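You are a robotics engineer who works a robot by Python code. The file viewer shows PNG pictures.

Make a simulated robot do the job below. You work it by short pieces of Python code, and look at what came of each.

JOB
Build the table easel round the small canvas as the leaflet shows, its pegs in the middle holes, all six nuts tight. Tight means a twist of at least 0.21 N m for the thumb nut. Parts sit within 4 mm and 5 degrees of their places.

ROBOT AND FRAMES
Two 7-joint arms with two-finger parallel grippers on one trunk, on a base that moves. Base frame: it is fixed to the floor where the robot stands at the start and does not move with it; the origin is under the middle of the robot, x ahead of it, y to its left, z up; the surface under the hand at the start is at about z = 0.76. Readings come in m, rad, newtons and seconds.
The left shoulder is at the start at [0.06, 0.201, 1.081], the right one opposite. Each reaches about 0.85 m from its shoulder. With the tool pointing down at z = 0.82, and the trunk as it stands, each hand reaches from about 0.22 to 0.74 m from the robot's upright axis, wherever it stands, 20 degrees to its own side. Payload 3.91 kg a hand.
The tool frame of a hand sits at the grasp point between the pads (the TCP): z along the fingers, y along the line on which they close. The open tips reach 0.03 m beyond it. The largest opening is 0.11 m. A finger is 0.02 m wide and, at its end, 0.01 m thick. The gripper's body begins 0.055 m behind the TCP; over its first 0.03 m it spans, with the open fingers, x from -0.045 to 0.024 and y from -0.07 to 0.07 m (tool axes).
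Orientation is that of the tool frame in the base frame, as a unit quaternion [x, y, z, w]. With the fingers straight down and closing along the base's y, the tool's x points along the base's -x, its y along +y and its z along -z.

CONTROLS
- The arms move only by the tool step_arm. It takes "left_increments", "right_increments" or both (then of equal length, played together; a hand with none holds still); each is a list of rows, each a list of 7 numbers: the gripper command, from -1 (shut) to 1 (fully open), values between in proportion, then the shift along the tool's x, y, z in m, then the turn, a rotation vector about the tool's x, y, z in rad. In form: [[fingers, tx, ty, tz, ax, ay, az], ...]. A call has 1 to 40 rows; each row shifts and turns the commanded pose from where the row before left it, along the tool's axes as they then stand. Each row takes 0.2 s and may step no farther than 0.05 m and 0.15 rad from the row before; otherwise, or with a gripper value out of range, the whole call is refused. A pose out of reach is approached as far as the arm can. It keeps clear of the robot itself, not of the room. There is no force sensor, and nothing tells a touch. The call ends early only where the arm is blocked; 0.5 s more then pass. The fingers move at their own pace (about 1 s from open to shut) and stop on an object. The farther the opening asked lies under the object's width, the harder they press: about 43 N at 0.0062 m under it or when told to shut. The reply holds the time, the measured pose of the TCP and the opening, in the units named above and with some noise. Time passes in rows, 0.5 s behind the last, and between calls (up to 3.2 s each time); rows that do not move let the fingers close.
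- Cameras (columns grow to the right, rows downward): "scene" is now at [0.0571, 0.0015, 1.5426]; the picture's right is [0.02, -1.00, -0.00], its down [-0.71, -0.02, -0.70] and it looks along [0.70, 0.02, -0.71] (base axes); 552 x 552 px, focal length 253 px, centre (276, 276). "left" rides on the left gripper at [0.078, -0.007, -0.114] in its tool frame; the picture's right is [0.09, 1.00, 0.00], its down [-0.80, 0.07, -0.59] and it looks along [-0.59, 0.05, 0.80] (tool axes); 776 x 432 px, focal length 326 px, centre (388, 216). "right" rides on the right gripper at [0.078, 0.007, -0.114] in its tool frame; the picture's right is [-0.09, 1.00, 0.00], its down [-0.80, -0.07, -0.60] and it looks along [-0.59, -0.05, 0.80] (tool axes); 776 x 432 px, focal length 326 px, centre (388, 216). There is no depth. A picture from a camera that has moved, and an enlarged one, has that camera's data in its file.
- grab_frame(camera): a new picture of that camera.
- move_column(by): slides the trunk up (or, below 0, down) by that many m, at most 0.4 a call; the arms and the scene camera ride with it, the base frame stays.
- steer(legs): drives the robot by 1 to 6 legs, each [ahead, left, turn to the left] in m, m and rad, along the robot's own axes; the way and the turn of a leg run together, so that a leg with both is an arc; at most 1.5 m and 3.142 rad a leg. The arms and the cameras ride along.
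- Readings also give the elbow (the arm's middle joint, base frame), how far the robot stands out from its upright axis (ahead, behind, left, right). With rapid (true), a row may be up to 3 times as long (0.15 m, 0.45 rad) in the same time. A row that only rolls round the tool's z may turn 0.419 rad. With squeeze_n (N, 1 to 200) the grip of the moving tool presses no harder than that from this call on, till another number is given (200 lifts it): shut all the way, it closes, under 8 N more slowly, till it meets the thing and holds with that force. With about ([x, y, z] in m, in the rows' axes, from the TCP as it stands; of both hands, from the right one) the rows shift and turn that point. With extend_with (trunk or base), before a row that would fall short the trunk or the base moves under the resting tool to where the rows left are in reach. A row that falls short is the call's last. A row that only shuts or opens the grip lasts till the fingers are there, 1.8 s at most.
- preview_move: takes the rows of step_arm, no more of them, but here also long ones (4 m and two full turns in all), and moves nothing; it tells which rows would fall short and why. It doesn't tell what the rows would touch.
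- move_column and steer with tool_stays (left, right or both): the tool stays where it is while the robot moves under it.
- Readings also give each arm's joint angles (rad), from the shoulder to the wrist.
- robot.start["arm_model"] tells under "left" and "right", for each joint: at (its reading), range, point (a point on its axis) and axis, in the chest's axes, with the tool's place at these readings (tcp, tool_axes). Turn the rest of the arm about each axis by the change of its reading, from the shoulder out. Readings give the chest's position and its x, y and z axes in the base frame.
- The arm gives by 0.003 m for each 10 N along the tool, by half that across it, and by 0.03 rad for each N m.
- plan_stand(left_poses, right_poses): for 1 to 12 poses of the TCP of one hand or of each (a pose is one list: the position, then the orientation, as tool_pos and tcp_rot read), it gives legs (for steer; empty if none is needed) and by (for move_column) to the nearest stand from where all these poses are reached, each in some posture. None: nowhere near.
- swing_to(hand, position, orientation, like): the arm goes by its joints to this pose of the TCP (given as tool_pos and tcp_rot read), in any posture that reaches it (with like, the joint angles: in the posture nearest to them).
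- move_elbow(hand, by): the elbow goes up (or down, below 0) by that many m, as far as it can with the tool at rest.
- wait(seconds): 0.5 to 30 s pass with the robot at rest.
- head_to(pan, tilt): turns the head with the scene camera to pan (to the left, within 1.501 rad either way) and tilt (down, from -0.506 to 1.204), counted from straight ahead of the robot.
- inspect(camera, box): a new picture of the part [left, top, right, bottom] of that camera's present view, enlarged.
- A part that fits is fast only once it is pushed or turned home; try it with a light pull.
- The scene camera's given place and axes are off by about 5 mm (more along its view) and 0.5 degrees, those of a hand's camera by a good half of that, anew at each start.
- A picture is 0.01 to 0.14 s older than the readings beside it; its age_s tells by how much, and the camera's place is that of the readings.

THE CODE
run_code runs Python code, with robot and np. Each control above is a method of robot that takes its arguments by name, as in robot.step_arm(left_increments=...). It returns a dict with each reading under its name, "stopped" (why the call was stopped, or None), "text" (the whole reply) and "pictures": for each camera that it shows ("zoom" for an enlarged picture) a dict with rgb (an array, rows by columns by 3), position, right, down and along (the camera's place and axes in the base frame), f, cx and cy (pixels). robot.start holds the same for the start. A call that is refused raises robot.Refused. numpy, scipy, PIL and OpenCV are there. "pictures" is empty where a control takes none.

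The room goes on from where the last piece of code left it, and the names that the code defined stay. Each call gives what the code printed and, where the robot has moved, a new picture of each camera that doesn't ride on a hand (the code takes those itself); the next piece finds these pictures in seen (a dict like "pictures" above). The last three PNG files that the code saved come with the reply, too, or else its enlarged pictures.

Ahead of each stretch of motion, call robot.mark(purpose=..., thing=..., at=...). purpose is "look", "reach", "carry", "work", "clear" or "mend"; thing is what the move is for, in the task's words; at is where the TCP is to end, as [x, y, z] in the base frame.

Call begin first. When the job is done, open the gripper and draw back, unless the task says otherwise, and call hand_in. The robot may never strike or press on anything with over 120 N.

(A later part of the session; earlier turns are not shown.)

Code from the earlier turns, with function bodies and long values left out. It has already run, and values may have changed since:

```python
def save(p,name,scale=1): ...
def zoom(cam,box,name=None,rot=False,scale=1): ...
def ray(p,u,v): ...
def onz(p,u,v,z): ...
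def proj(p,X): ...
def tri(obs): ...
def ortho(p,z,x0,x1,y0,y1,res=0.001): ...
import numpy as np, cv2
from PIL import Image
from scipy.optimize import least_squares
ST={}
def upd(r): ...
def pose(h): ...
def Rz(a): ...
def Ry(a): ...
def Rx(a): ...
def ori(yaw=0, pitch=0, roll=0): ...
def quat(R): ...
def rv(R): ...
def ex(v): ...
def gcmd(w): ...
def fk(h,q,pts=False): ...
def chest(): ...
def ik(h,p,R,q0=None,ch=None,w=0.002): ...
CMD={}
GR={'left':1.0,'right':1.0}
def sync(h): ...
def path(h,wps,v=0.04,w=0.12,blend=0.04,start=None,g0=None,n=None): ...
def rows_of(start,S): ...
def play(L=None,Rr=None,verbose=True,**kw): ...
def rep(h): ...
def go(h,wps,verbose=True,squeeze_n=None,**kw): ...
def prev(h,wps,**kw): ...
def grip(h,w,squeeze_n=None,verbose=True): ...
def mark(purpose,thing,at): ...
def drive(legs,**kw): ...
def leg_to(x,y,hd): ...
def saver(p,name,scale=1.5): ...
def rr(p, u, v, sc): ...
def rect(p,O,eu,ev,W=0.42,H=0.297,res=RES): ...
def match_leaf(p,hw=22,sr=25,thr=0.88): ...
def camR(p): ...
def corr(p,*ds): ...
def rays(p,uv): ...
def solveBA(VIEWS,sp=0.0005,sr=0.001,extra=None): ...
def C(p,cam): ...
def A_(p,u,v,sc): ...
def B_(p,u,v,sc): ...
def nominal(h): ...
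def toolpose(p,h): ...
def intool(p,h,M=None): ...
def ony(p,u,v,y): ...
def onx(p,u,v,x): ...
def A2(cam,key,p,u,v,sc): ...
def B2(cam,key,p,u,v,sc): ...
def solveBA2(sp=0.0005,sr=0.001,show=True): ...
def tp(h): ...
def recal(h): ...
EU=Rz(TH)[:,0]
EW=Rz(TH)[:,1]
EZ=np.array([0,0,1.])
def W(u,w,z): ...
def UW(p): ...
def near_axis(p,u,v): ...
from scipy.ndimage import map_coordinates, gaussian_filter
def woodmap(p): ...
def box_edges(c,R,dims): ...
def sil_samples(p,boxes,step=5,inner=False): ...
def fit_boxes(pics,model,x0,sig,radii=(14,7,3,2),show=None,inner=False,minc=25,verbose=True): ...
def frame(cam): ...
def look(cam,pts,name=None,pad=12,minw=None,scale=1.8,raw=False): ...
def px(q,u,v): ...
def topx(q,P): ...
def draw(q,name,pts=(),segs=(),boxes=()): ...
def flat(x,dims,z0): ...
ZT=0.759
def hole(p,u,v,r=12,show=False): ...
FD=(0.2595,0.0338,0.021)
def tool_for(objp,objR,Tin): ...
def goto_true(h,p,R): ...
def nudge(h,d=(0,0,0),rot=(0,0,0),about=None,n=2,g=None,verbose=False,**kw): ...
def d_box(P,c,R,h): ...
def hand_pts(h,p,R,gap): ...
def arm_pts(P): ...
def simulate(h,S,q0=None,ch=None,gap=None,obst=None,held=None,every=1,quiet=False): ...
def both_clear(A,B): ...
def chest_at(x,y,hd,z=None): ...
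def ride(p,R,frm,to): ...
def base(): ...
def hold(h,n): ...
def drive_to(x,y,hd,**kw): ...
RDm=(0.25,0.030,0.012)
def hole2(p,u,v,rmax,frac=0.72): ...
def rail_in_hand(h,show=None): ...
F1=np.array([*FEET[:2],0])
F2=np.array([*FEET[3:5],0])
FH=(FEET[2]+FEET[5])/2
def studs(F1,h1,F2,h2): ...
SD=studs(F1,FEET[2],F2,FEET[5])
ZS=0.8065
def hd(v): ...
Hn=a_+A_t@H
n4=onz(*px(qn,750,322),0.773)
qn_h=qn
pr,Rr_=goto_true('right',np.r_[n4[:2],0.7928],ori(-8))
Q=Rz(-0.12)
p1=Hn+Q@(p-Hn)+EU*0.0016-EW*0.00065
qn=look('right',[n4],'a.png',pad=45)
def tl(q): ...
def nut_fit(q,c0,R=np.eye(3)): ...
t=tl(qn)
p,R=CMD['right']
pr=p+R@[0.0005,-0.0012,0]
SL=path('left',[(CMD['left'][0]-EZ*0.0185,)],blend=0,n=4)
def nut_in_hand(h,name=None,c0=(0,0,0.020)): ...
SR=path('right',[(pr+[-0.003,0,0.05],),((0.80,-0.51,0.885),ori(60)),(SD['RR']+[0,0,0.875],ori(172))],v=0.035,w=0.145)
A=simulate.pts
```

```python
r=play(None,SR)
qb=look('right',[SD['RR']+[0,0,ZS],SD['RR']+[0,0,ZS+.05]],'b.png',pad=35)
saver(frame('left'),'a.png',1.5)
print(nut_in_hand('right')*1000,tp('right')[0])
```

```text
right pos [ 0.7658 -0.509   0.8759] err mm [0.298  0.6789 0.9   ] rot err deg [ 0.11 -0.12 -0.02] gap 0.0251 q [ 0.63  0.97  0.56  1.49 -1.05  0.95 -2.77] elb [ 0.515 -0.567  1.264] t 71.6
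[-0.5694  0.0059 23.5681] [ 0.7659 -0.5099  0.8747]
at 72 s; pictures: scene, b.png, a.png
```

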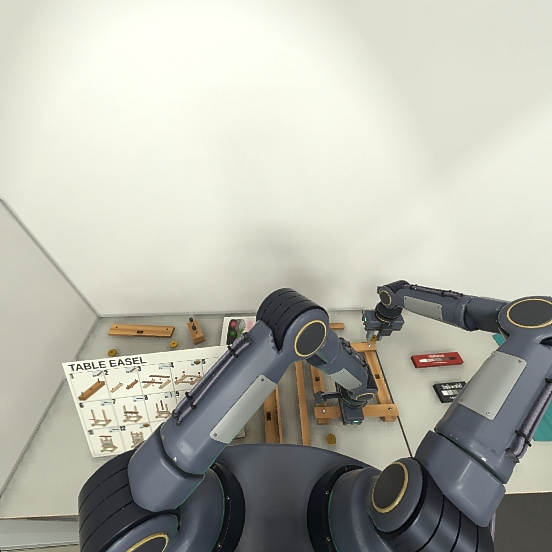

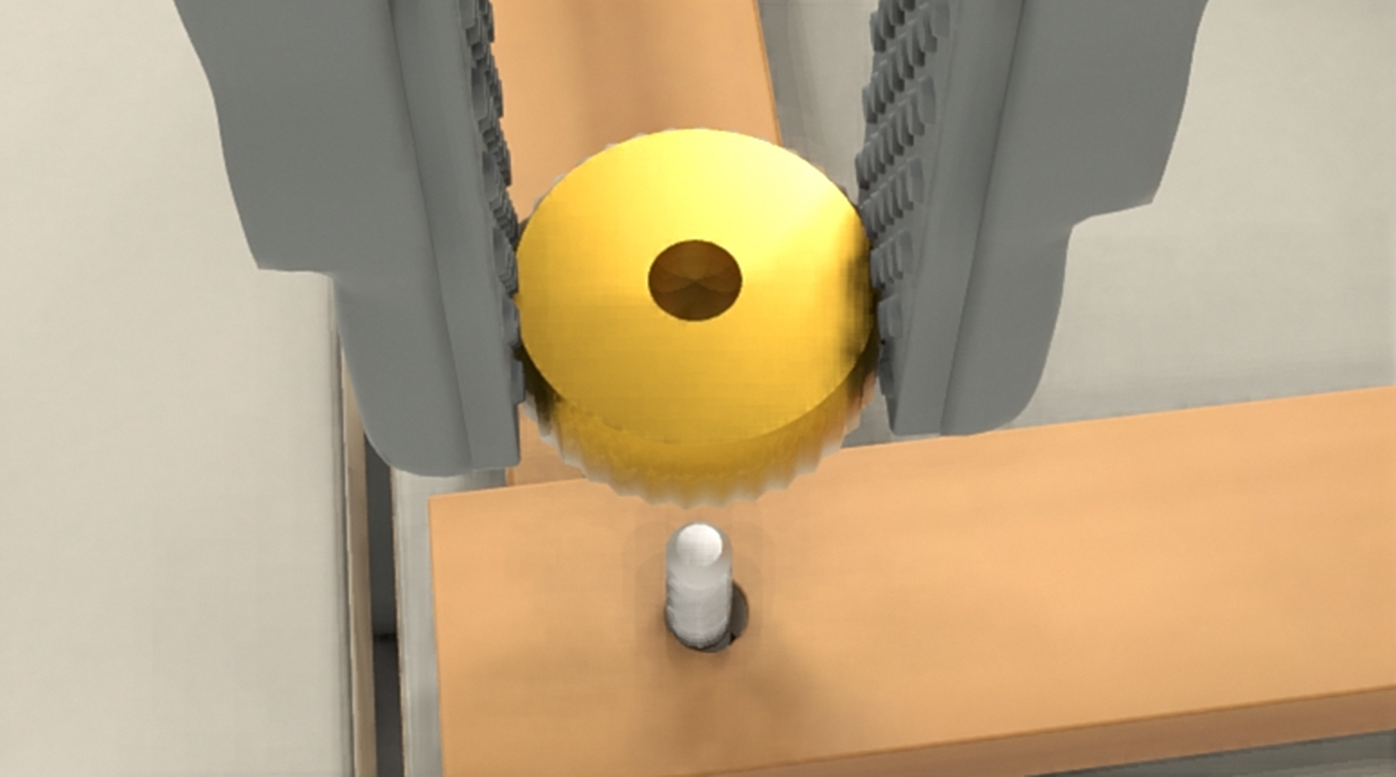

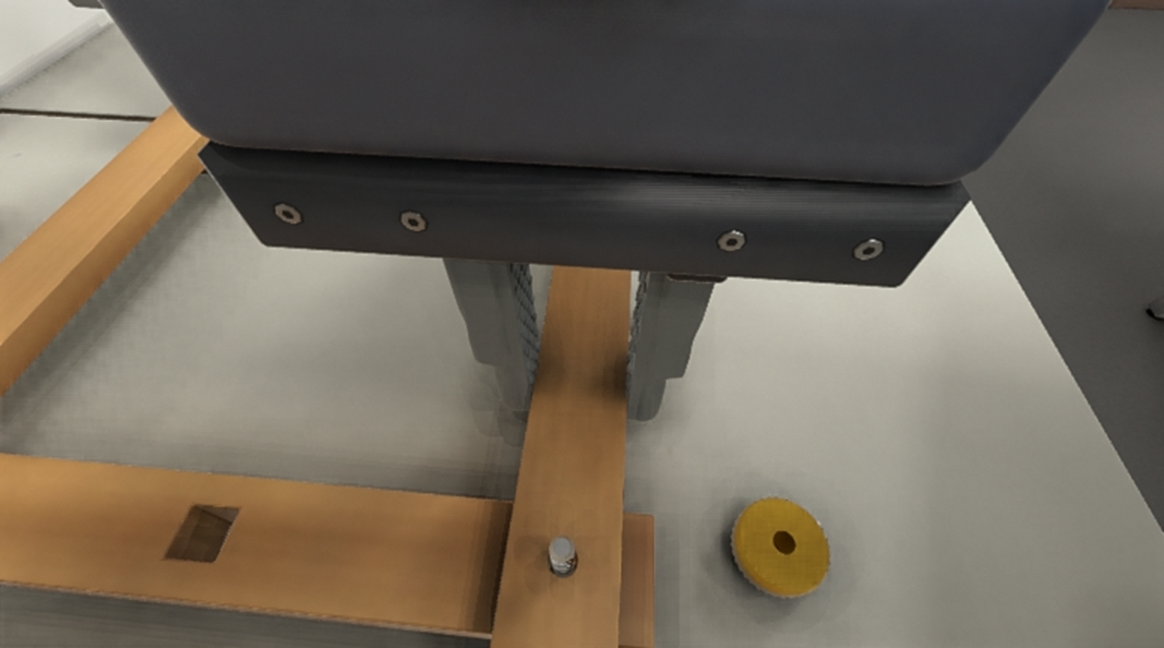

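```python
t=tl(qb)
for z in (0.0187,0.021,0.0236): print(z,onz(*px(t,695,280),z)*1000,np.linalg.norm(onz(*px(t,516,290),z)-onz(*px(t,874,290),z)),np.linalg.norm(onz(*px(t,648,280),z)-onz(*px(t,743,280),z)),np.linalg.norm(onz(*px(t,695,128),z)-onz(*px(t,695,443),z)))
a_,A_t=toolpose(qb['raw'],'right')
st=onz(*px(qb,699,545),ZS);print(st,A_t.T@(st-a_)*1000)
def stud_z(q,top,base,zb):
    B=onz(*px(q,*base),zb);o,d=ray(*px(q,*top));s=((B-o)[:2]@d[:2])/(d[:2]@d[:2]);return B,o+s*d
print(stud_z(qb,(699,545),(699,613),0.792))
print(nut_in_hand('right','a.png',(0,0,0.021))*1000,nut_fit.res)
qs=look('scene',[SD['RR']+[0,0,0.84]],'c.png',minw=46)
```

```text
0.0187 [ 2.277   0.2899 18.7   ] 0.02451489232304831 0.006525498608595212 0.024991382314186735
0.021 [ 0.9201  0.1748 21.    ] 0.024942814168757165 0.006639405019929324 0.0254276215725843
0.0236 [-0.6138  0.0446 23.6   ] 0.025426551907384572 0.0067681687892635406 0.025920761603816313
[ 0.7658 -0.5095  0.8065] [-0.214  -0.2442 68.1511]
(array([ 0.7661, -0.5095,  0.792 ]), array([ 0.7661, -0.5096,  0.8071]))
[-0.581   0.0026 23.5861] 0.01780123551550555
at 72 s; pictures: a.png, c.png
```

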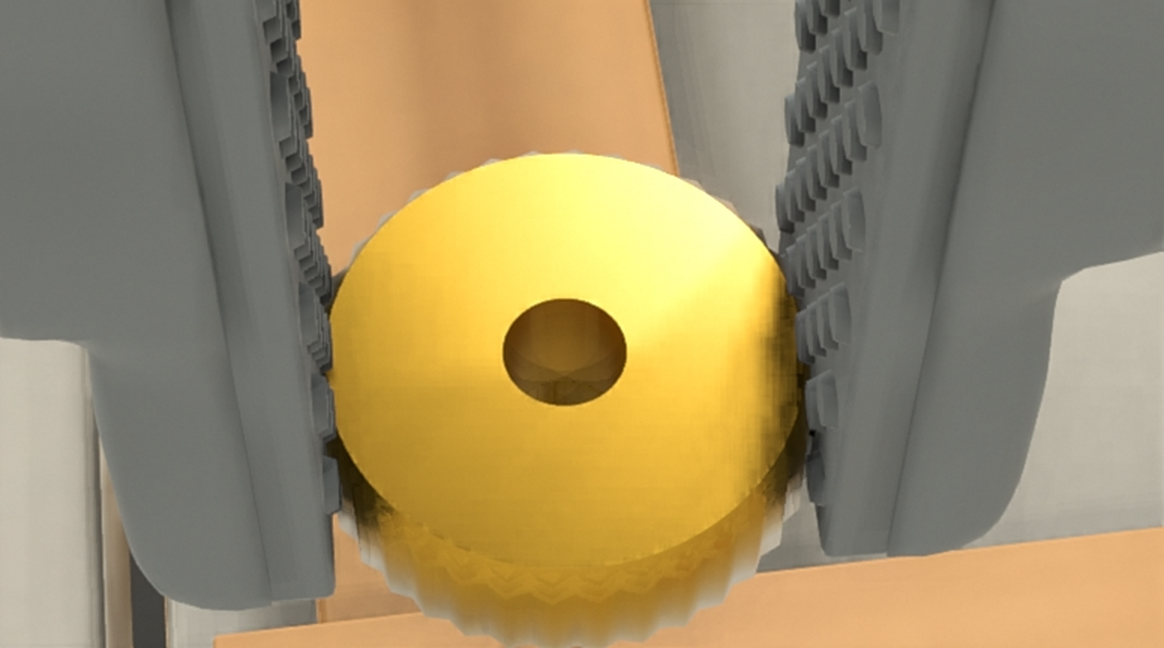

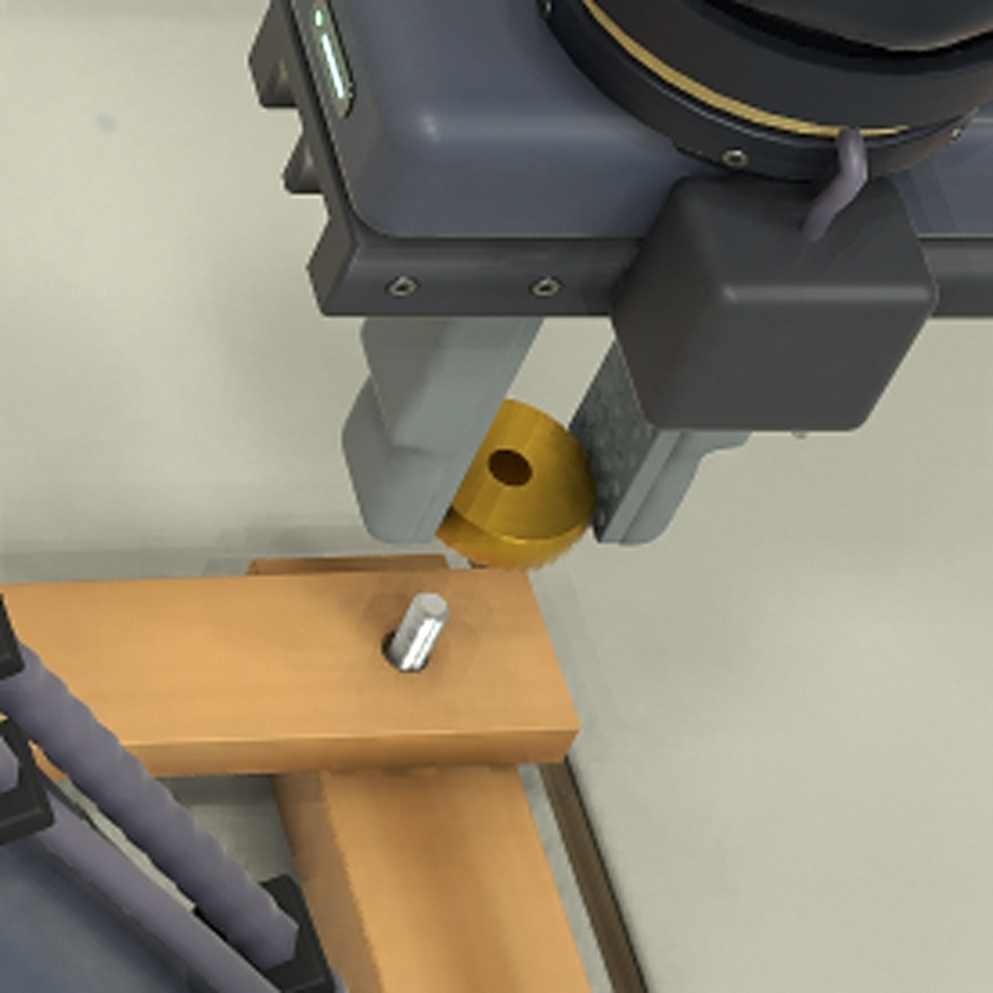

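```python
p,R=CMD['right'];p1=p+R@[0.0002,-0.00025,0]
mark('carry','thumb nut',p1-EZ*0.033)
r=go('right',[(p1-EZ*0.026,None,None,0.013),(p1-EZ*0.033,None,None,0.0035)],blend=0,squeeze_n=22)
n=nut_in_hand('right','a.png',(0,0,0.023));a_,A_t=tp('right');print(n*1000,nut_fit.res,a_,CMD['right'][0],'nut top',a_+A_t@n)
qs=look('scene',[SD['RR']+[0,0,0.82]],'c.png',minw=46)
```

```text
right pos [ 0.765  -0.5097  0.8434] err mm [-0.7348 -0.2408  1.4   ] rot err deg [ 0.22 -0.13  0.09] gap 0.0253 q [ 0.64  1.04  0.54  1.47 -1.1   0.91 -2.75] elb [ 0.525 -0.57   1.24 ] t 72.8
[-0.5894  0.0069 23.5986] 0.020282373617751693 [ 0.7671 -0.5088  0.8437] [ 0.7657 -0.5095  0.842 ] nut top [ 0.7665 -0.5086  0.8201]
at 73 s; pictures: scene, a.png, c.png
```

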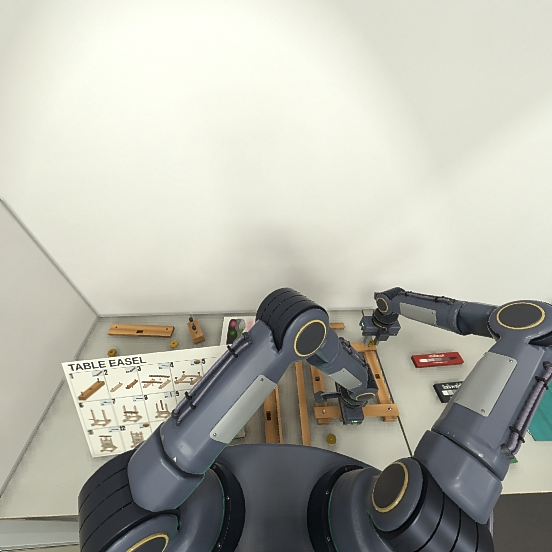

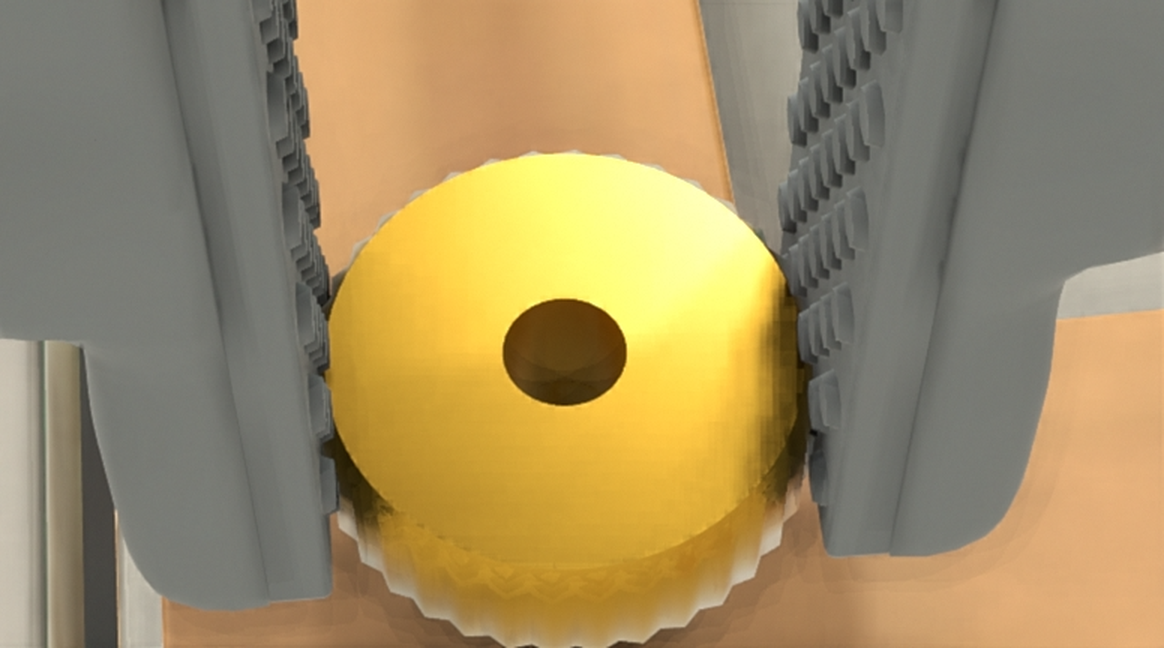

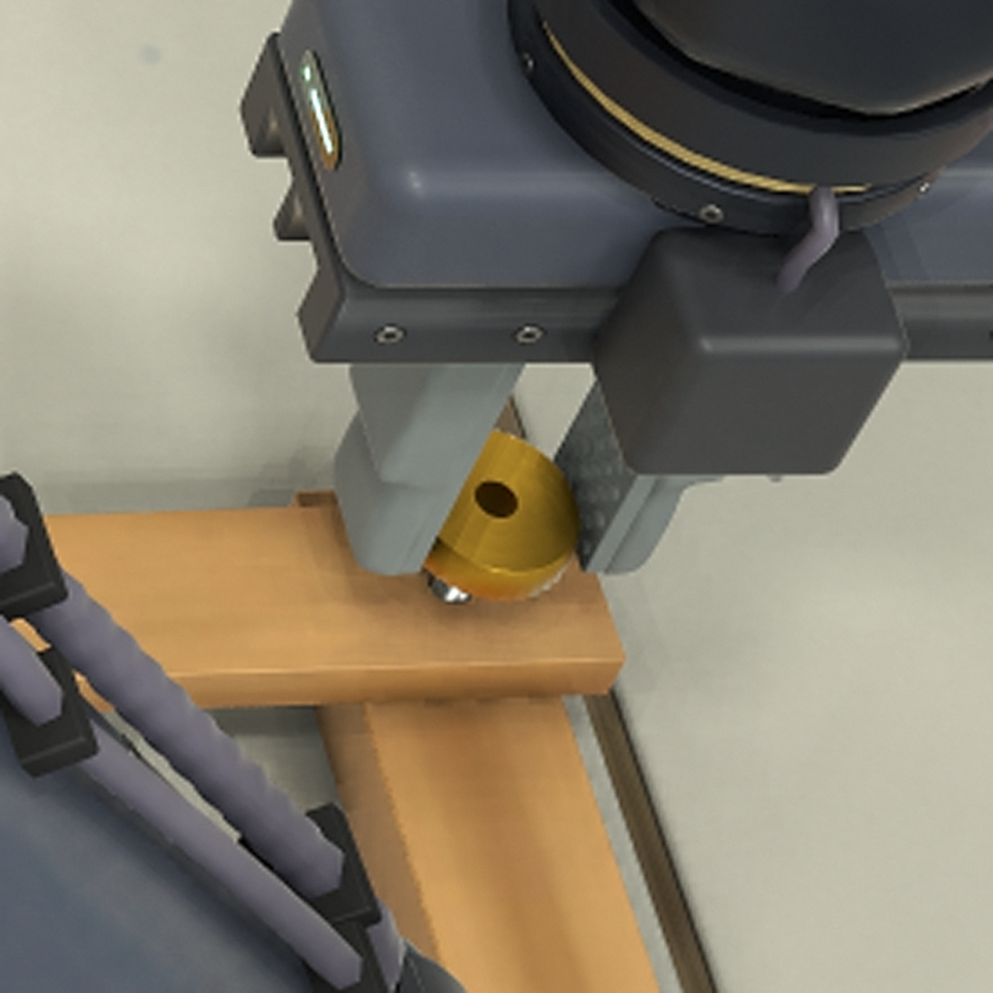

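```python
def rail_height(h,which,z0=None):
    """height of the TCP above the top of a rail, and the rail's pose, in the tool's own frame"""
    z=zoom(h,[190,20,590,243]);q=C(z,h);a_,A_t=toolpose(z,h)
    A,B=(SD['RL'],SD['RR']) if which=='rear' else (SD['FL'],SD['FR'])
    c=(A+B)/2
    x=fit_boxes([q],lambda x:[(np.array([x[0],x[1],x[3]]),Rz(x[2]),RDm)],[c[0],c[1],hd(A-B),0.786],[.002,.002,1,.003],minc=12,inner=True)
    return a_[2]-(x[3]+0.006),x
def spin_rows(h,ang,dz=0.0,off=(0,0),g=None,step=0.41):
    n=int(np.ceil(abs(ang)/step));p,R=CMD[h];o=np.array([off[0],off[1],0]);c=p+R@o;S=[]
    for k in range(1,n+1):
        Rk=R@ex([0,0,ang*k/n]);S.append((c-Rk@o+R[:,2]*dz*k/n,Rk,GR[h] if g is None else g))
    return S
print(rail_height('right','rear'))
mark('work','thumb nut',CMD['right'][0])
S=spin_rows('right',5.55,dz=0.001,off=(-0.0006,0))
try:
    r=play(None,S);print('plain ok')
except robot.Refused as e:
    print('refused',e);r=play(None,S,rapid=True)
n=nut_in_hand('right','a.png',(0,0,0.023));a_,A_t=tp('right');print(n*1000,nut_fit.res,a_,CMD['right'][0],'nut top',a_+A_t@n)
print(rail_height('right','rear'))
qs=look('scene',[SD['RR']+[0,0,0.82]],'c.png',minw=46)
```

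```text
fit n [181] med px [0.24]
(np.float64(0.052770732869069414), array([ 0.7765, -0.409 , 83.7431,  0.7849]))
right pos [ 0.7661 -0.5104  0.8405] err mm [ 0.4619 -1.3599 -0.5   ] rot err deg [ 0.14 -0.08 -0.04] gap 0.0253 q [-0.06  1.06 -0.58  1.47  0.27  0.62  1.93] elb [ 0.616 -0.4    1.301] t 76.0
plain ok
[-0.5129  0.0155 23.5463] 0.019584233887883027 [ 0.7654 -0.509   0.8389] [ 0.7656 -0.509   0.841 ] nut top [ 0.7649 -0.5093  0.8153]
fit n [176] med px [0.46]
(np.float64(0.049768569506120075), array([ 0.776 , -0.4099, 83.2359,  0.7831]))
at 76 s; pictures: scene, a.png, c.png
```

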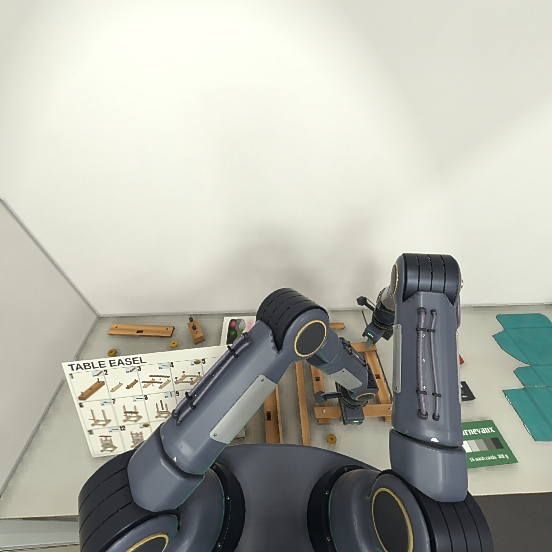

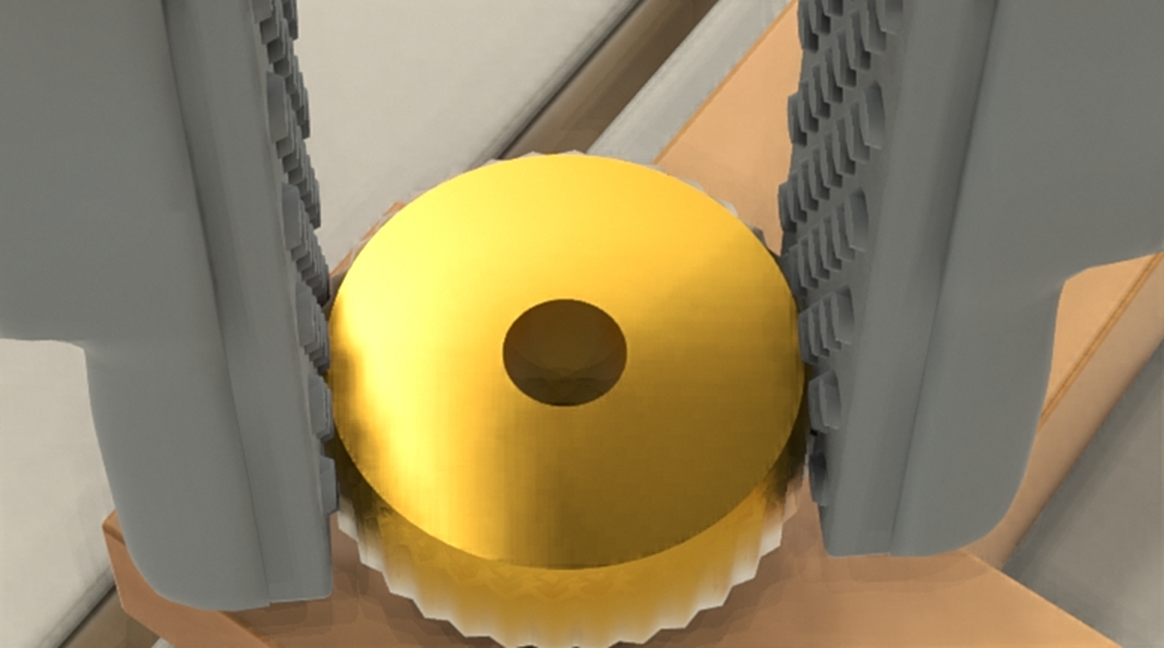

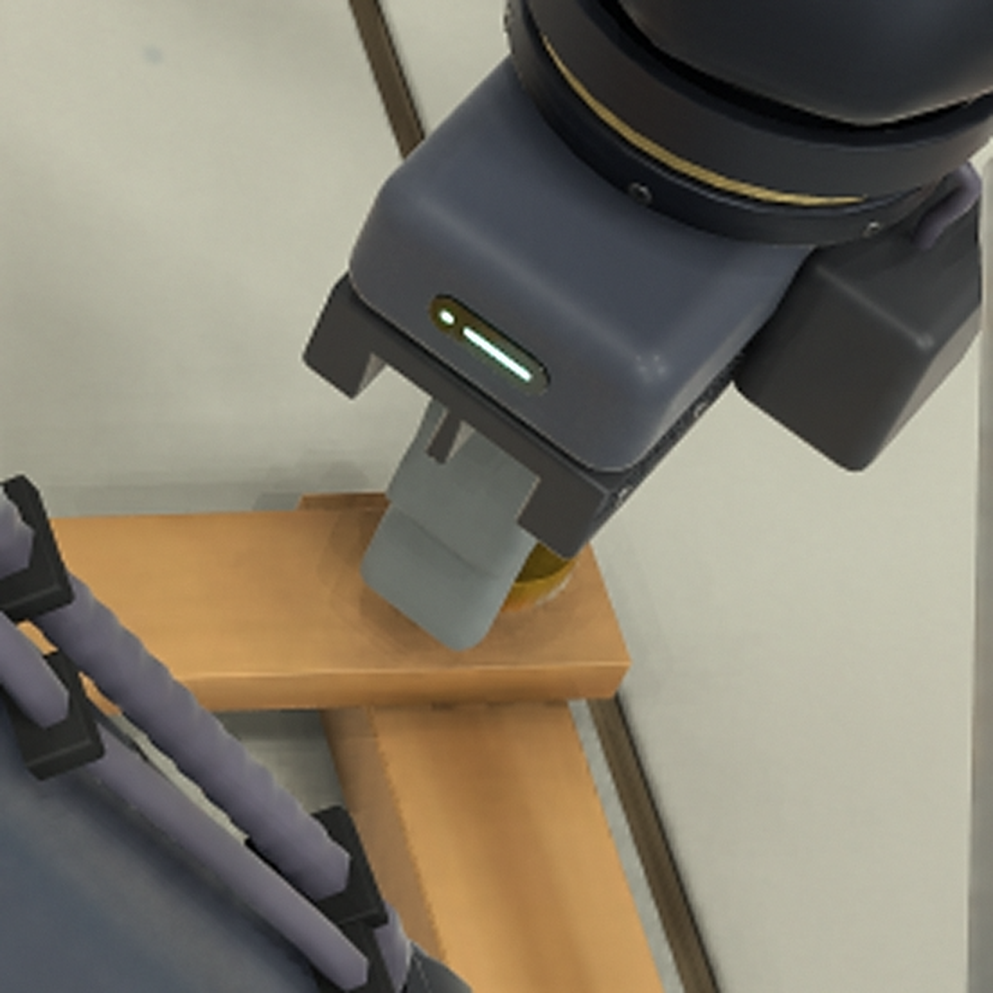

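```python
def row_g(h,w,S=None):
    p,R=(S[-1][:2] if S else CMD[h]);return [(p,R,gcmd(w))]
def spin_from(start,ang,dz=0.0,off=(0,0),g=-1,step=0.415,shift=(0,0,0)):
    n=int(np.ceil(abs(ang)/step));p,R=start[:2];o=np.array([off[0],off[1],0]);c=p+R@o;S=[]
    for k in range(1,n+1):
        Rk=R@ex([0,0,ang*k/n]);S.append((c-Rk@o+(R[:,2]*dz+np.array(shift))*k/n,Rk,g))
    return S
S=row_g('right',0.037)
S+=spin_from(S[-1],-5.55,dz=0.0055,g=gcmd(0.037))
r=play(None,S)
n=nut_in_hand('right','a.png',(0,0,0.020));a_,A_t=tp('right');print(n*1000,nut_fit.res,a_,CMD['right'][0],'nut top',a_+A_t@n)
hh,x=rail_height('right','rear');print(hh,x,'nut top over rail',hh-n[2])
qs=look('scene',[SD['RR']+[0,0,0.82]],'c.png',minw=46)
```

```text
right pos [ 0.7662 -0.5095  0.8354] err mm [ 0.5619 -0.4599 -0.1   ] rot err deg [-0.11  0.12  0.09] gap 0.0372 q [ 0.63  1.06  0.52  1.46 -1.1   0.9  -2.74] elb [ 0.529 -0.568  1.238] t 79.9
[-0.2339  0.5712 24.9354] 0.020627554722914363 [ 0.766  -0.5089  0.8354] [ 0.7656 -0.509   0.8355] nut top [ 0.7655 -0.5095  0.8105]
fit n [176] med px [0.21]
0.04469686427566566 [ 0.7753 -0.4091 83.8234  0.7847] nut top over rail 0.01976147761344589
at 80 s; pictures: scene, a.png, c.png
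```

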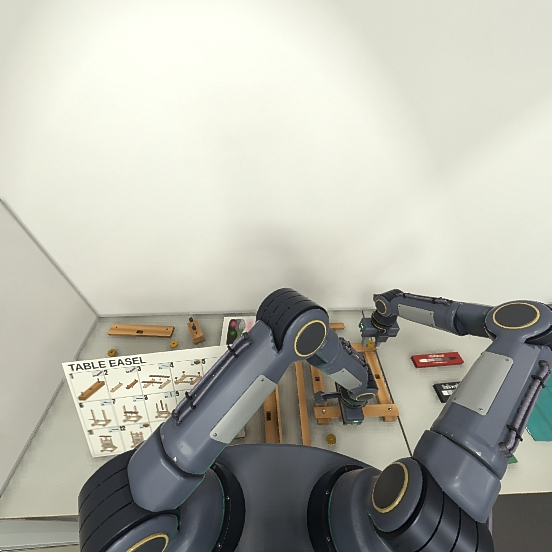

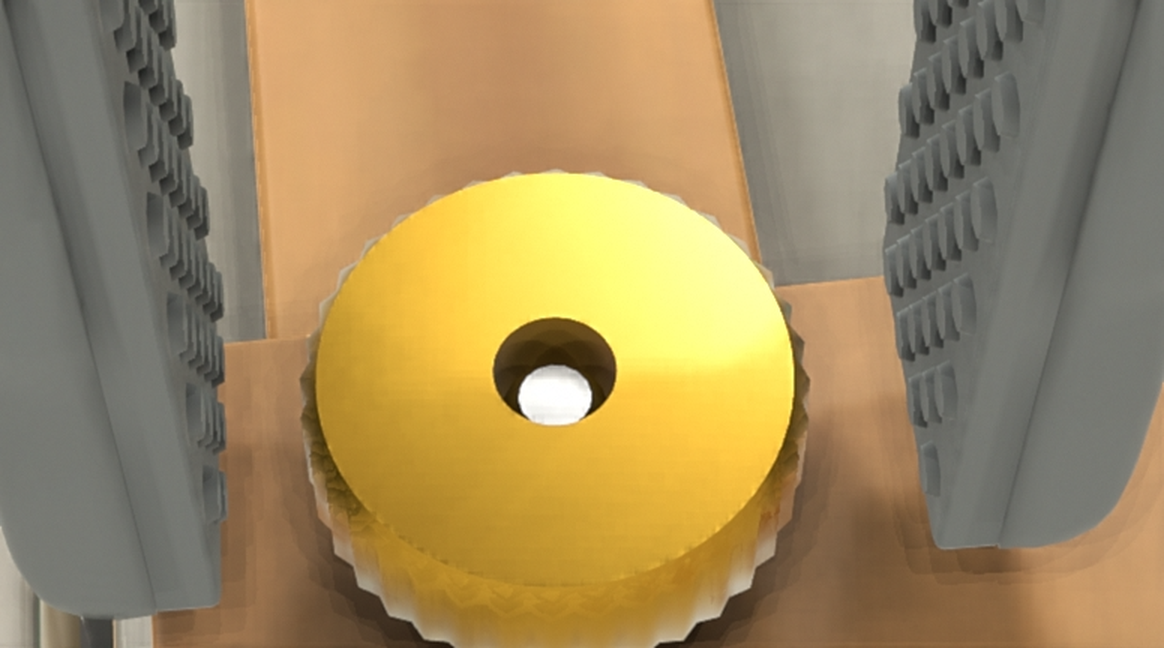

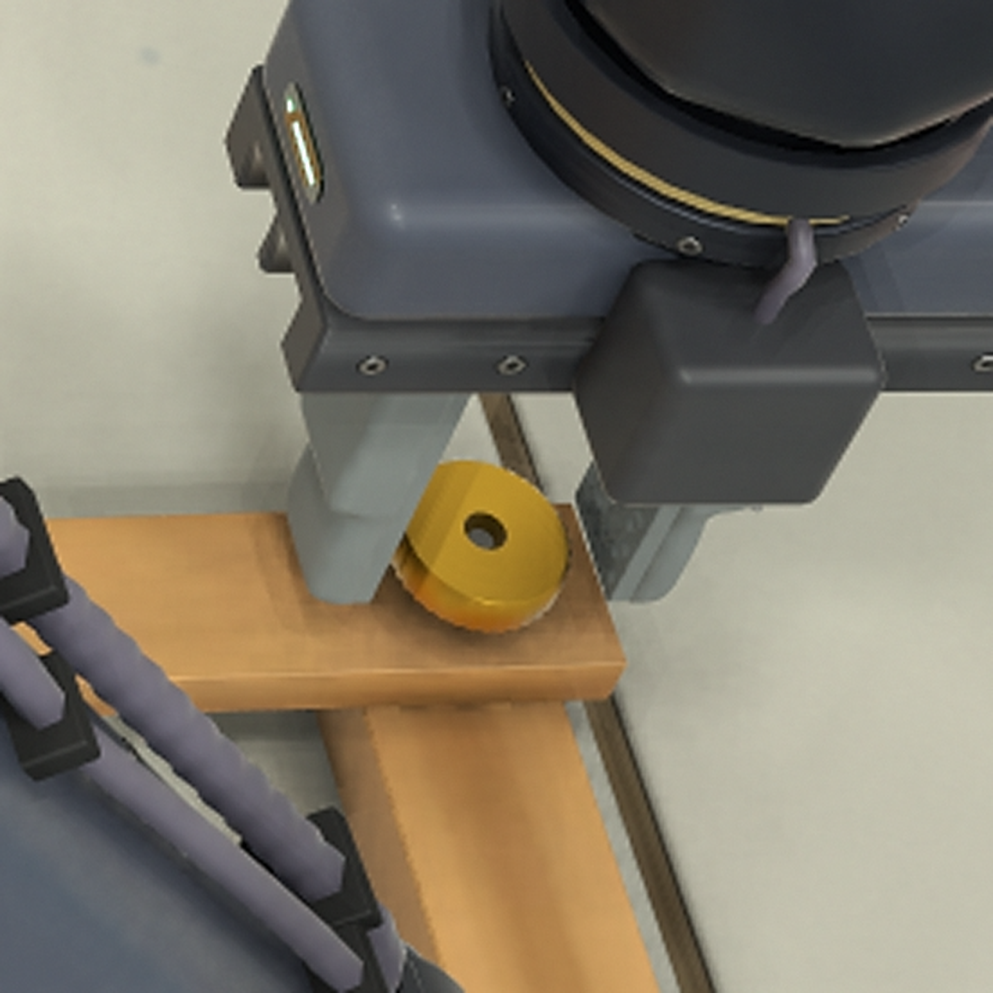

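```python
def stud_depth(t,n,R=np.eye(3)):
    """how far the stud's top lies under the nut's top (tool frame picture)"""
    a=np.asarray(t['rgb']).astype(np.float32);b=gaussian_filter(a[...,2],1.0);best=None
    an=np.linspace(0,2*np.pi,40,endpoint=False);ring=np.c_[np.cos(an),np.sin(an),0*an]
    o=np.array(t['position'])
    for d in np.arange(-0.004,0.007,0.00005):
        c=n+np.array([0,0,d]);vis=np.ones(40,bool)
        Pi,Po=c+ring*0.0017,c+ring*0.0023
        if d>0:
            Q=o+(Po-o)*((n[2]-o[2])/(Po[:,2]-o[2]))[:,None];vis=np.linalg.norm(Q-n,axis=1)<0.0032
        if vis.sum()<8: continue
        ui,uo=proj(t,Pi[vis]),proj(t,Po[vis])
        s=np.sum(map_coordinates(b,[ui[:,1]-.5,ui[:,0]-.5],order=1)-map_coordinates(b,[uo[:,1]-.5,uo[:,0]-.5],order=1))/np.sqrt(vis.sum())
        if best is None or s>best[0]: best=(s,d)
    return best[1]
def nut_state(h,name=None,c0=(0,0,0.020)):
    z=zoom(h,[323,146,453,218],name,rot=True,scale=1.2);t=intool(z,h);n=nut_fit(t,c0);d=stud_depth(t,n);a_,A_t=toolpose(z,h);a2,A2=pose(h)
    tw=np.degrees([rv(CMD[h][1].T@A_t)[2],rv(CMD[h][1].T@A2)[2]])
    print(h,'nut in hand',(n*1000).round(2),'res',round(nut_fit.res,3),'stud under top mm',round(d*1000,2),'nut top z',round((a_+A_t@n)[2],4),'hand z-cmd mm',round((a_[2]-CMD[h][0][2])*1000,1),round((a2[2]-CMD[h][0][2])*1000,1),'twist lag deg',tw.round(2),'gap',ST[h+'_finger_gap'],'q7',ST[h+'_joint angles'][6])
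    return n,d
n,d=nut_state('right',None,(0,0,0.024))
p,R=CMD['right'];p1=p+R@[n[0],n[1],n[2]-0.0205]
S=path('right',[(p1,)],blend=0,n=1);S+=row_g('right',0,S)
S+=spin_from(S[-1],0.4,dz=0.0012);S+=spin_from(S[-1],5.35,dz=0.001)
r=play(None,S)
n,d=nut_state('right','a.png')
qs=look('scene',[SD['RR']+[0,0,0.82]],'c.png',minw=46)
```

```text
right nut in hand [-0.25  0.57 24.96] res 0.021 stud under top mm 2.7 nut top z 0.8104 hand z-cmd mm -0.1 -0.1 twist lag deg [-0.05 -0.09] gap 0.0372 q7 -2.745
right pos [ 0.7661 -0.5101  0.8309] err mm [ 0.7907 -0.5272  2.0615] rot err deg [-0.11 -0.02 -0.65] gap 0.0253 q [-0.07  1.1  -0.62  1.46  0.36  0.61  2.08] elb [ 0.624 -0.395  1.293] t 84.2
right nut in hand [-0.31  0.   19.88] res 0.02 stud under top mm 1.7 nut top z 0.809 hand z-cmd mm 0.0 2.1 twist lag deg [0.74 0.65] gap 0.0253 q7 2.079
at 84 s; pictures: scene, a.png, c.png
```

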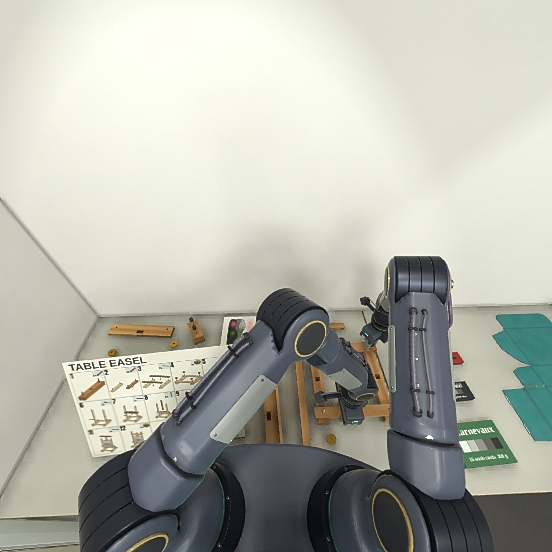

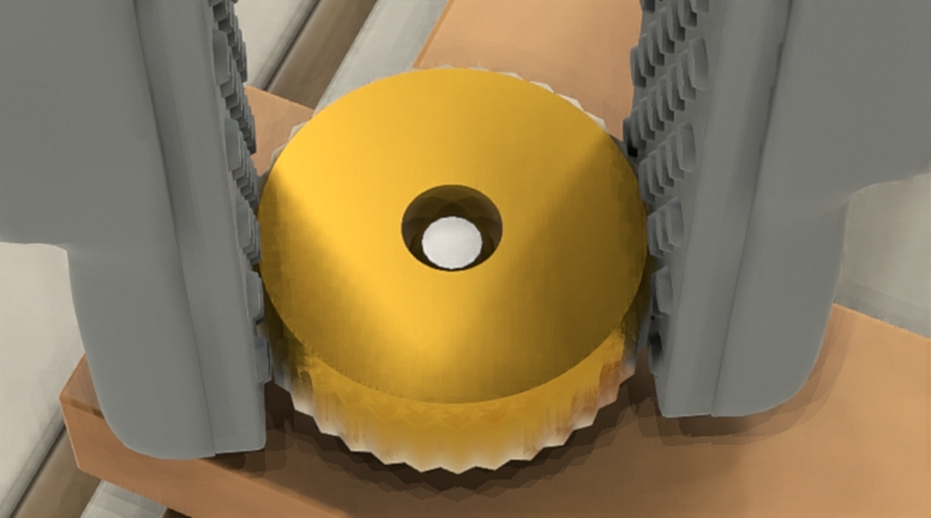

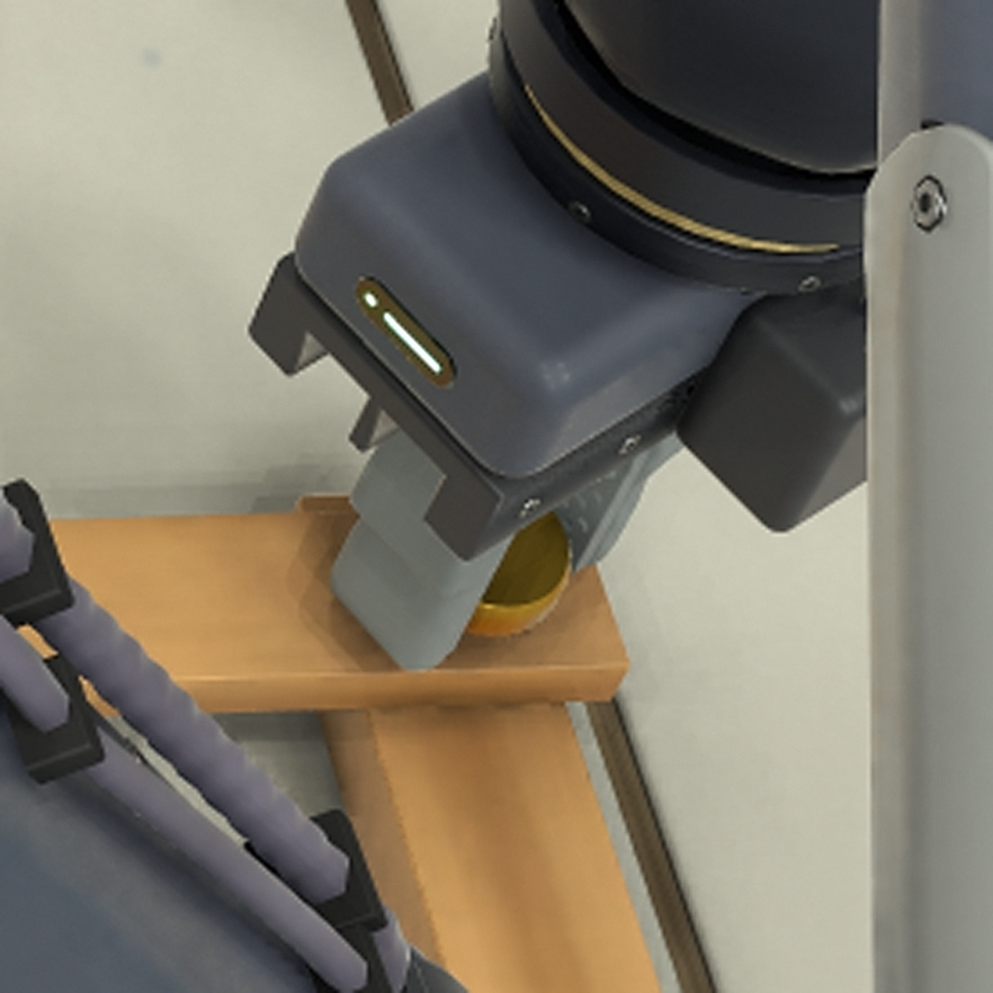

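```python
def stroke_rows(h,back,fwd,dz0=0.0,start=None,pitch=0.001):
    st=start if start is not None else (CMD[h][0],CMD[h][1],GR[h])
    S=[(st[0],st[1],gcmd(0.037))];S+=spin_from(S[-1],-back,dz=dz0,g=gcmd(0.037));S+=row_g(h,0,S)
    S+=spin_from(S[-1],fwd,dz=pitch*fwd/6.283);return S
def play1(h,S,**kw): return play(S if h=='left' else None,S if h=='right' else None,**kw)
r=play1('right',stroke_rows('right',5.75,6.2,dz0=-0.001),verbose=False)
n,d=nut_state('right')
for k in range(2):
    r=play1('right',stroke_rows('right',6.2,6.2),verbose=False)
    n,d1=nut_state('right','a.png');rep('right');rep('left')
    if d-d1<0.0007: break
    d=d1
qs=look('scene',[SD['RR']+[0,0,0.82]],'c.png',minw=46)
```

```text
right nut in hand [ 0.03  0.   19.92] res 0.018 stud under top mm 0.95 nut top z 0.8081 hand z-cmd mm -0.8 0.9 twist lag deg [0.17 0.2 ] gap 0.0271 q7 2.435
right nut in hand [ 0.9  -0.01 19.46] res 0.02 stud under top mm -0.0 nut top z 0.8071 hand z-cmd mm -1.3 -0.2 twist lag deg [0.24 0.2 ] gap 0.0252 q7 2.468
right pos [ 0.766  -0.5093  0.8277] err mm [ 0.6907  0.2728 -0.1649] rot err deg [-0.   -0.11 -0.2 ] gap 0.0252 q [-0.09  1.12 -0.66  1.46  0.44  0.62  2.47] elb [ 0.629 -0.387  1.286] t 100.6
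left pos [ 0.5725 -0.3425  0.8136] err mm [-1.0433  0.8445  1.2214] rot err deg [0.24 0.14 0.15] gap 0.0287 q [-0.86  1.41  0.1   1.5  -0.59  0.59 -0.06] elb [ 0.58  -0.165  1.278] t 100.6
right nut in hand [ 1.96 -0.02 19.25] res 0.019 stud under top mm -1.15 nut top z 0.8067 hand z-cmd mm -1.0 -0.8 twist lag deg [0.54 0.44] gap 0.0252 q7 2.464
right pos [ 0.7657 -0.5095  0.8261] err mm [ 0.3907  0.0728 -0.7781] rot err deg [ 0.23 -0.01 -0.44] gap 0.0252 q [-0.09  1.13 -0.67  1.45  0.44  0.62  2.46] elb [ 0.63  -0.386  1.284] t 109.1
left pos [ 0.5725 -0.3423  0.8135] err mm [-1.0433  1.0445  1.1214] rot err deg [0.24 0.14 0.15] gap 0.0287 q [-0.86  1.41  0.1   1.5  -0.59  0.59 -0.05] elb [ 0.582 -0.166  1.277] t 109.1
at 109 s; pictures: scene, a.png, c.png
```

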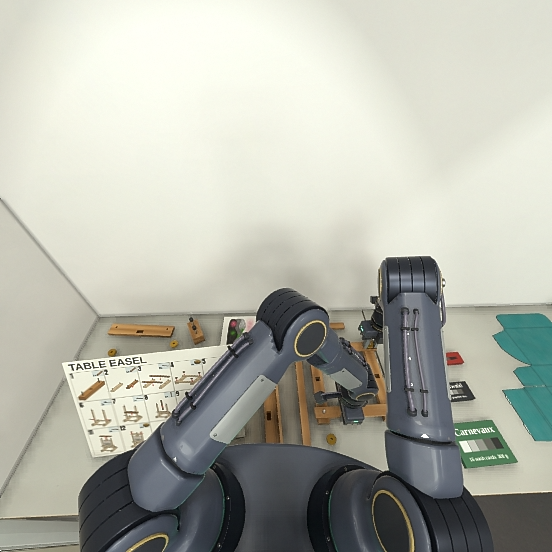

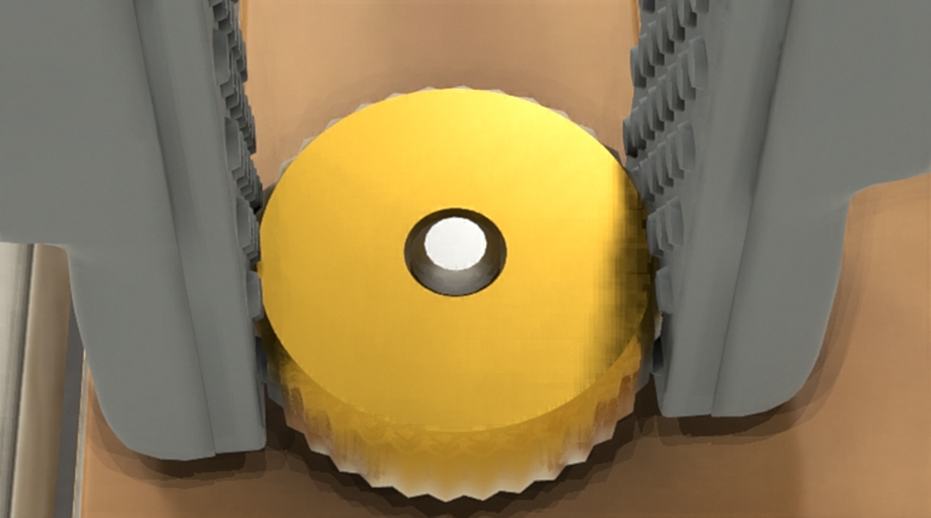

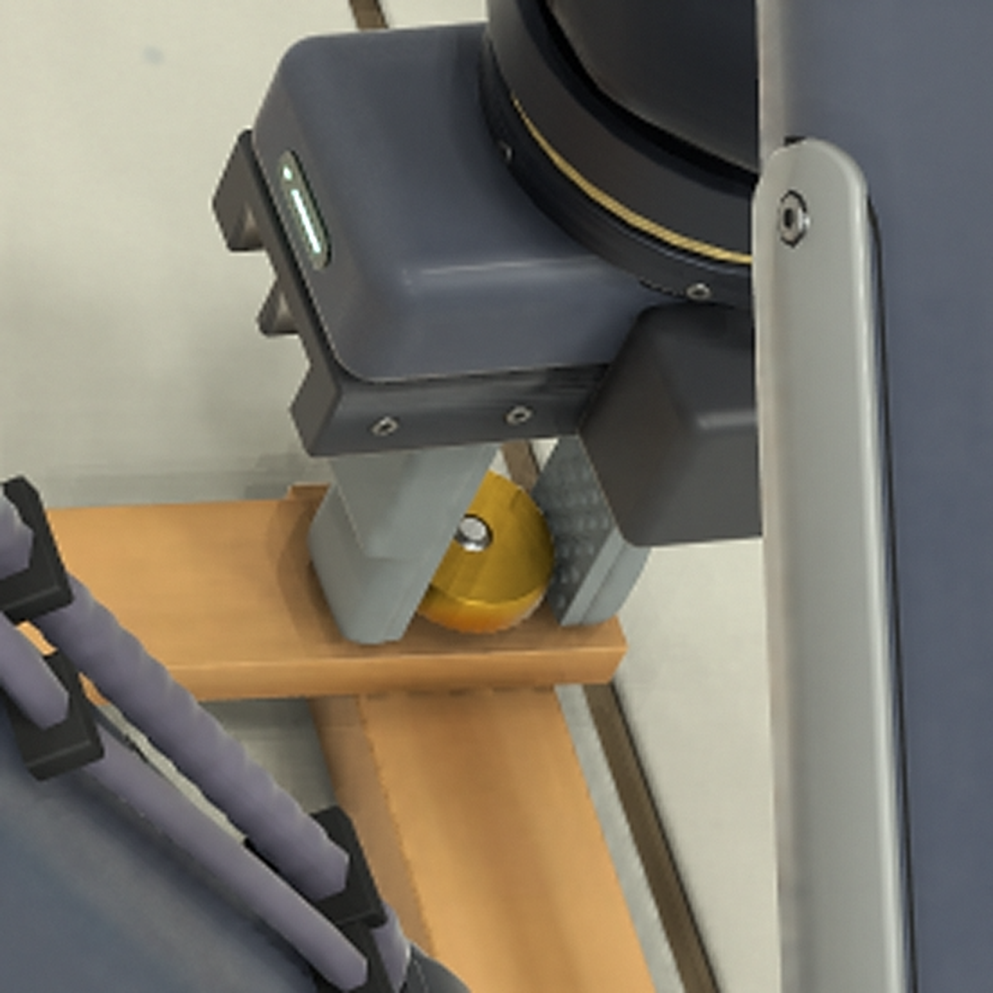

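```python
def frame_boxes(x):
    return [flat(x[:3],FD,ZT),flat(x[3:6],FD,ZT),flat(x[6:9],RDm,ZT+0.021),flat(x[9:12],RDm,ZT+0.021)]
FR0=np.r_[F1[:2],FH,F2[:2],FH,((SD['RL']+SD['RR'])/2)[:2],FH+90,((SD['FL']+SD['FR'])/2)[:2],FH+90]
def frame_fit(pics,x0=None,show=None):
    x0=FR0 if x0 is None else x0
    x=fit_boxes(pics,frame_boxes,x0,[.002,.002,0.7]*4,inner=True,show=show,radii=(8,5,3,2))
    for n,i in(('right foot',0),('left foot',3),('rear rail',6),('front rail',9)): print(n,UW([x[i],x[i+1],0])[:2],round(x[i+2],2))
    return x
def frame_look(name=None): return look('scene',[SD[k]+[0,0,0.79] for k in SD],name,pad=12)
print(UW(F1),UW(F2),UW((SD['RL']+SD['RR'])/2),UW((SD['FL']+SD['FR'])/2))
x=frame_fit([frame_look()],show='a.png')
q=C(zoom('right',[100,0,676,320]),'right');x=frame_fit([q],x)
a_,A_t=tp('right');print(UW(a_+A_t@n),UW(SD['RR']),UW(CMD['right'][0]))
```

```text
[ 0.7125 -0.4216  0.    ] [ 0.7112 -0.2208  0.    ] [ 0.8169 -0.3208  0.    ] [ 0.6069 -0.3216  0.    ]
fit n [276] med px [0.32]
right foot [ 0.714  -0.4195] -6.3
left foot [ 0.7113 -0.2232] -7.96
rear rail [ 0.818  -0.3201] 84.63
front rail [ 0.6075 -0.3206] 84.06
fit n [294] med px [0.28]
right foot [ 0.7146 -0.4194] -6.89
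left foot [ 0.711  -0.2206] -6.61
rear rail [ 0.8195 -0.3212] 83.71
front rail [ 0.6075 -0.3206] 84.06
[ 0.8196 -0.4204  0.8067] [ 0.8175 -0.4212  0.    ] [ 0.8173 -0.4211  0.8269]
at 109 s; pictures: a.png
```

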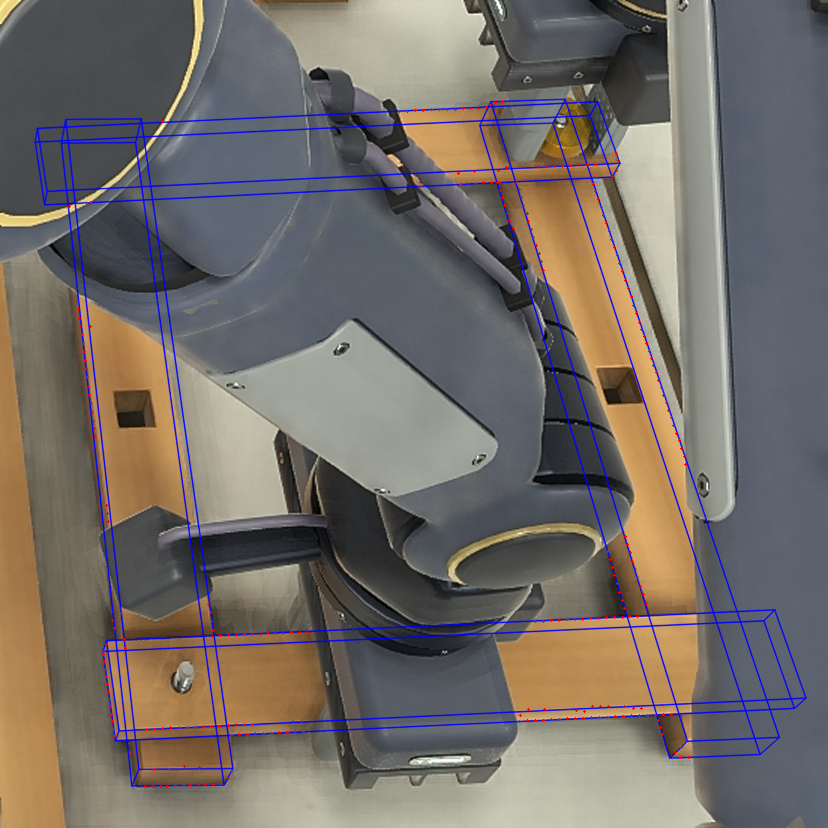

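```python
p,R=CMD['right'];d_=-EU*0.0024-EW*0.0005
S=[(p+d_,R,-1.0)];S+=row_g('right',0.037,S)
S+=spin_from(S[-1],-6.2,g=gcmd(0.037),shift=R@[n[0],0,0]+EZ*0.0008)
r=play1('right',S,verbose=False)
n,d=nut_state('right')
p,R=CMD['right'];S=[(p+R@[n[0],n[1],0],R,GR['right'])];S+=row_g('right',0,S)
ims=[]
for k in range(4):
    S+=spin_from(S[-1] if S else (*CMD['right'],-1),1.55,dz=0.00025)
    r=play1('right',S,verbose=False);S=[]
    n,d1=nut_state('right','a%d.png'%k);ims.append(np.array(Image.open('a%d.png'%k))[:,150:780])
    lag=np.degrees(rv(CMD['right'][1].T@tp('right')[1])[2])
    if lag<-0.35: break
Image.fromarray(np.hstack(ims)).save('a.png')
qs=look('scene',[SD['RR']+[0,0,0.82]],'c.png',minw=46)
```

```text
right nut in hand [ 1.95 -1.35 20.3 ] res 0.021 stud under top mm -1.15 nut top z 0.8078 hand z-cmd mm 0.4 -0.2 twist lag deg [0.16 0.15] gap 0.0373 q7 -2.724
right nut in hand [ 0.07  0.04 19.35] res 0.042 stud under top mm -1.3 nut top z 0.8065 hand z-cmd mm -1.6 0.6 twist lag deg [0.11 0.09] gap 0.0254 q7 -1.279
right nut in hand [ 0.26 -0.02 19.62] res 0.033 stud under top mm -1.4 nut top z 0.8046 hand z-cmd mm -3.0 0.6 twist lag deg [-0.56 -0.46] gap 0.0256 q7 0.059
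at 117 s; pictures: scene, a1.png, a.png, c.png
```

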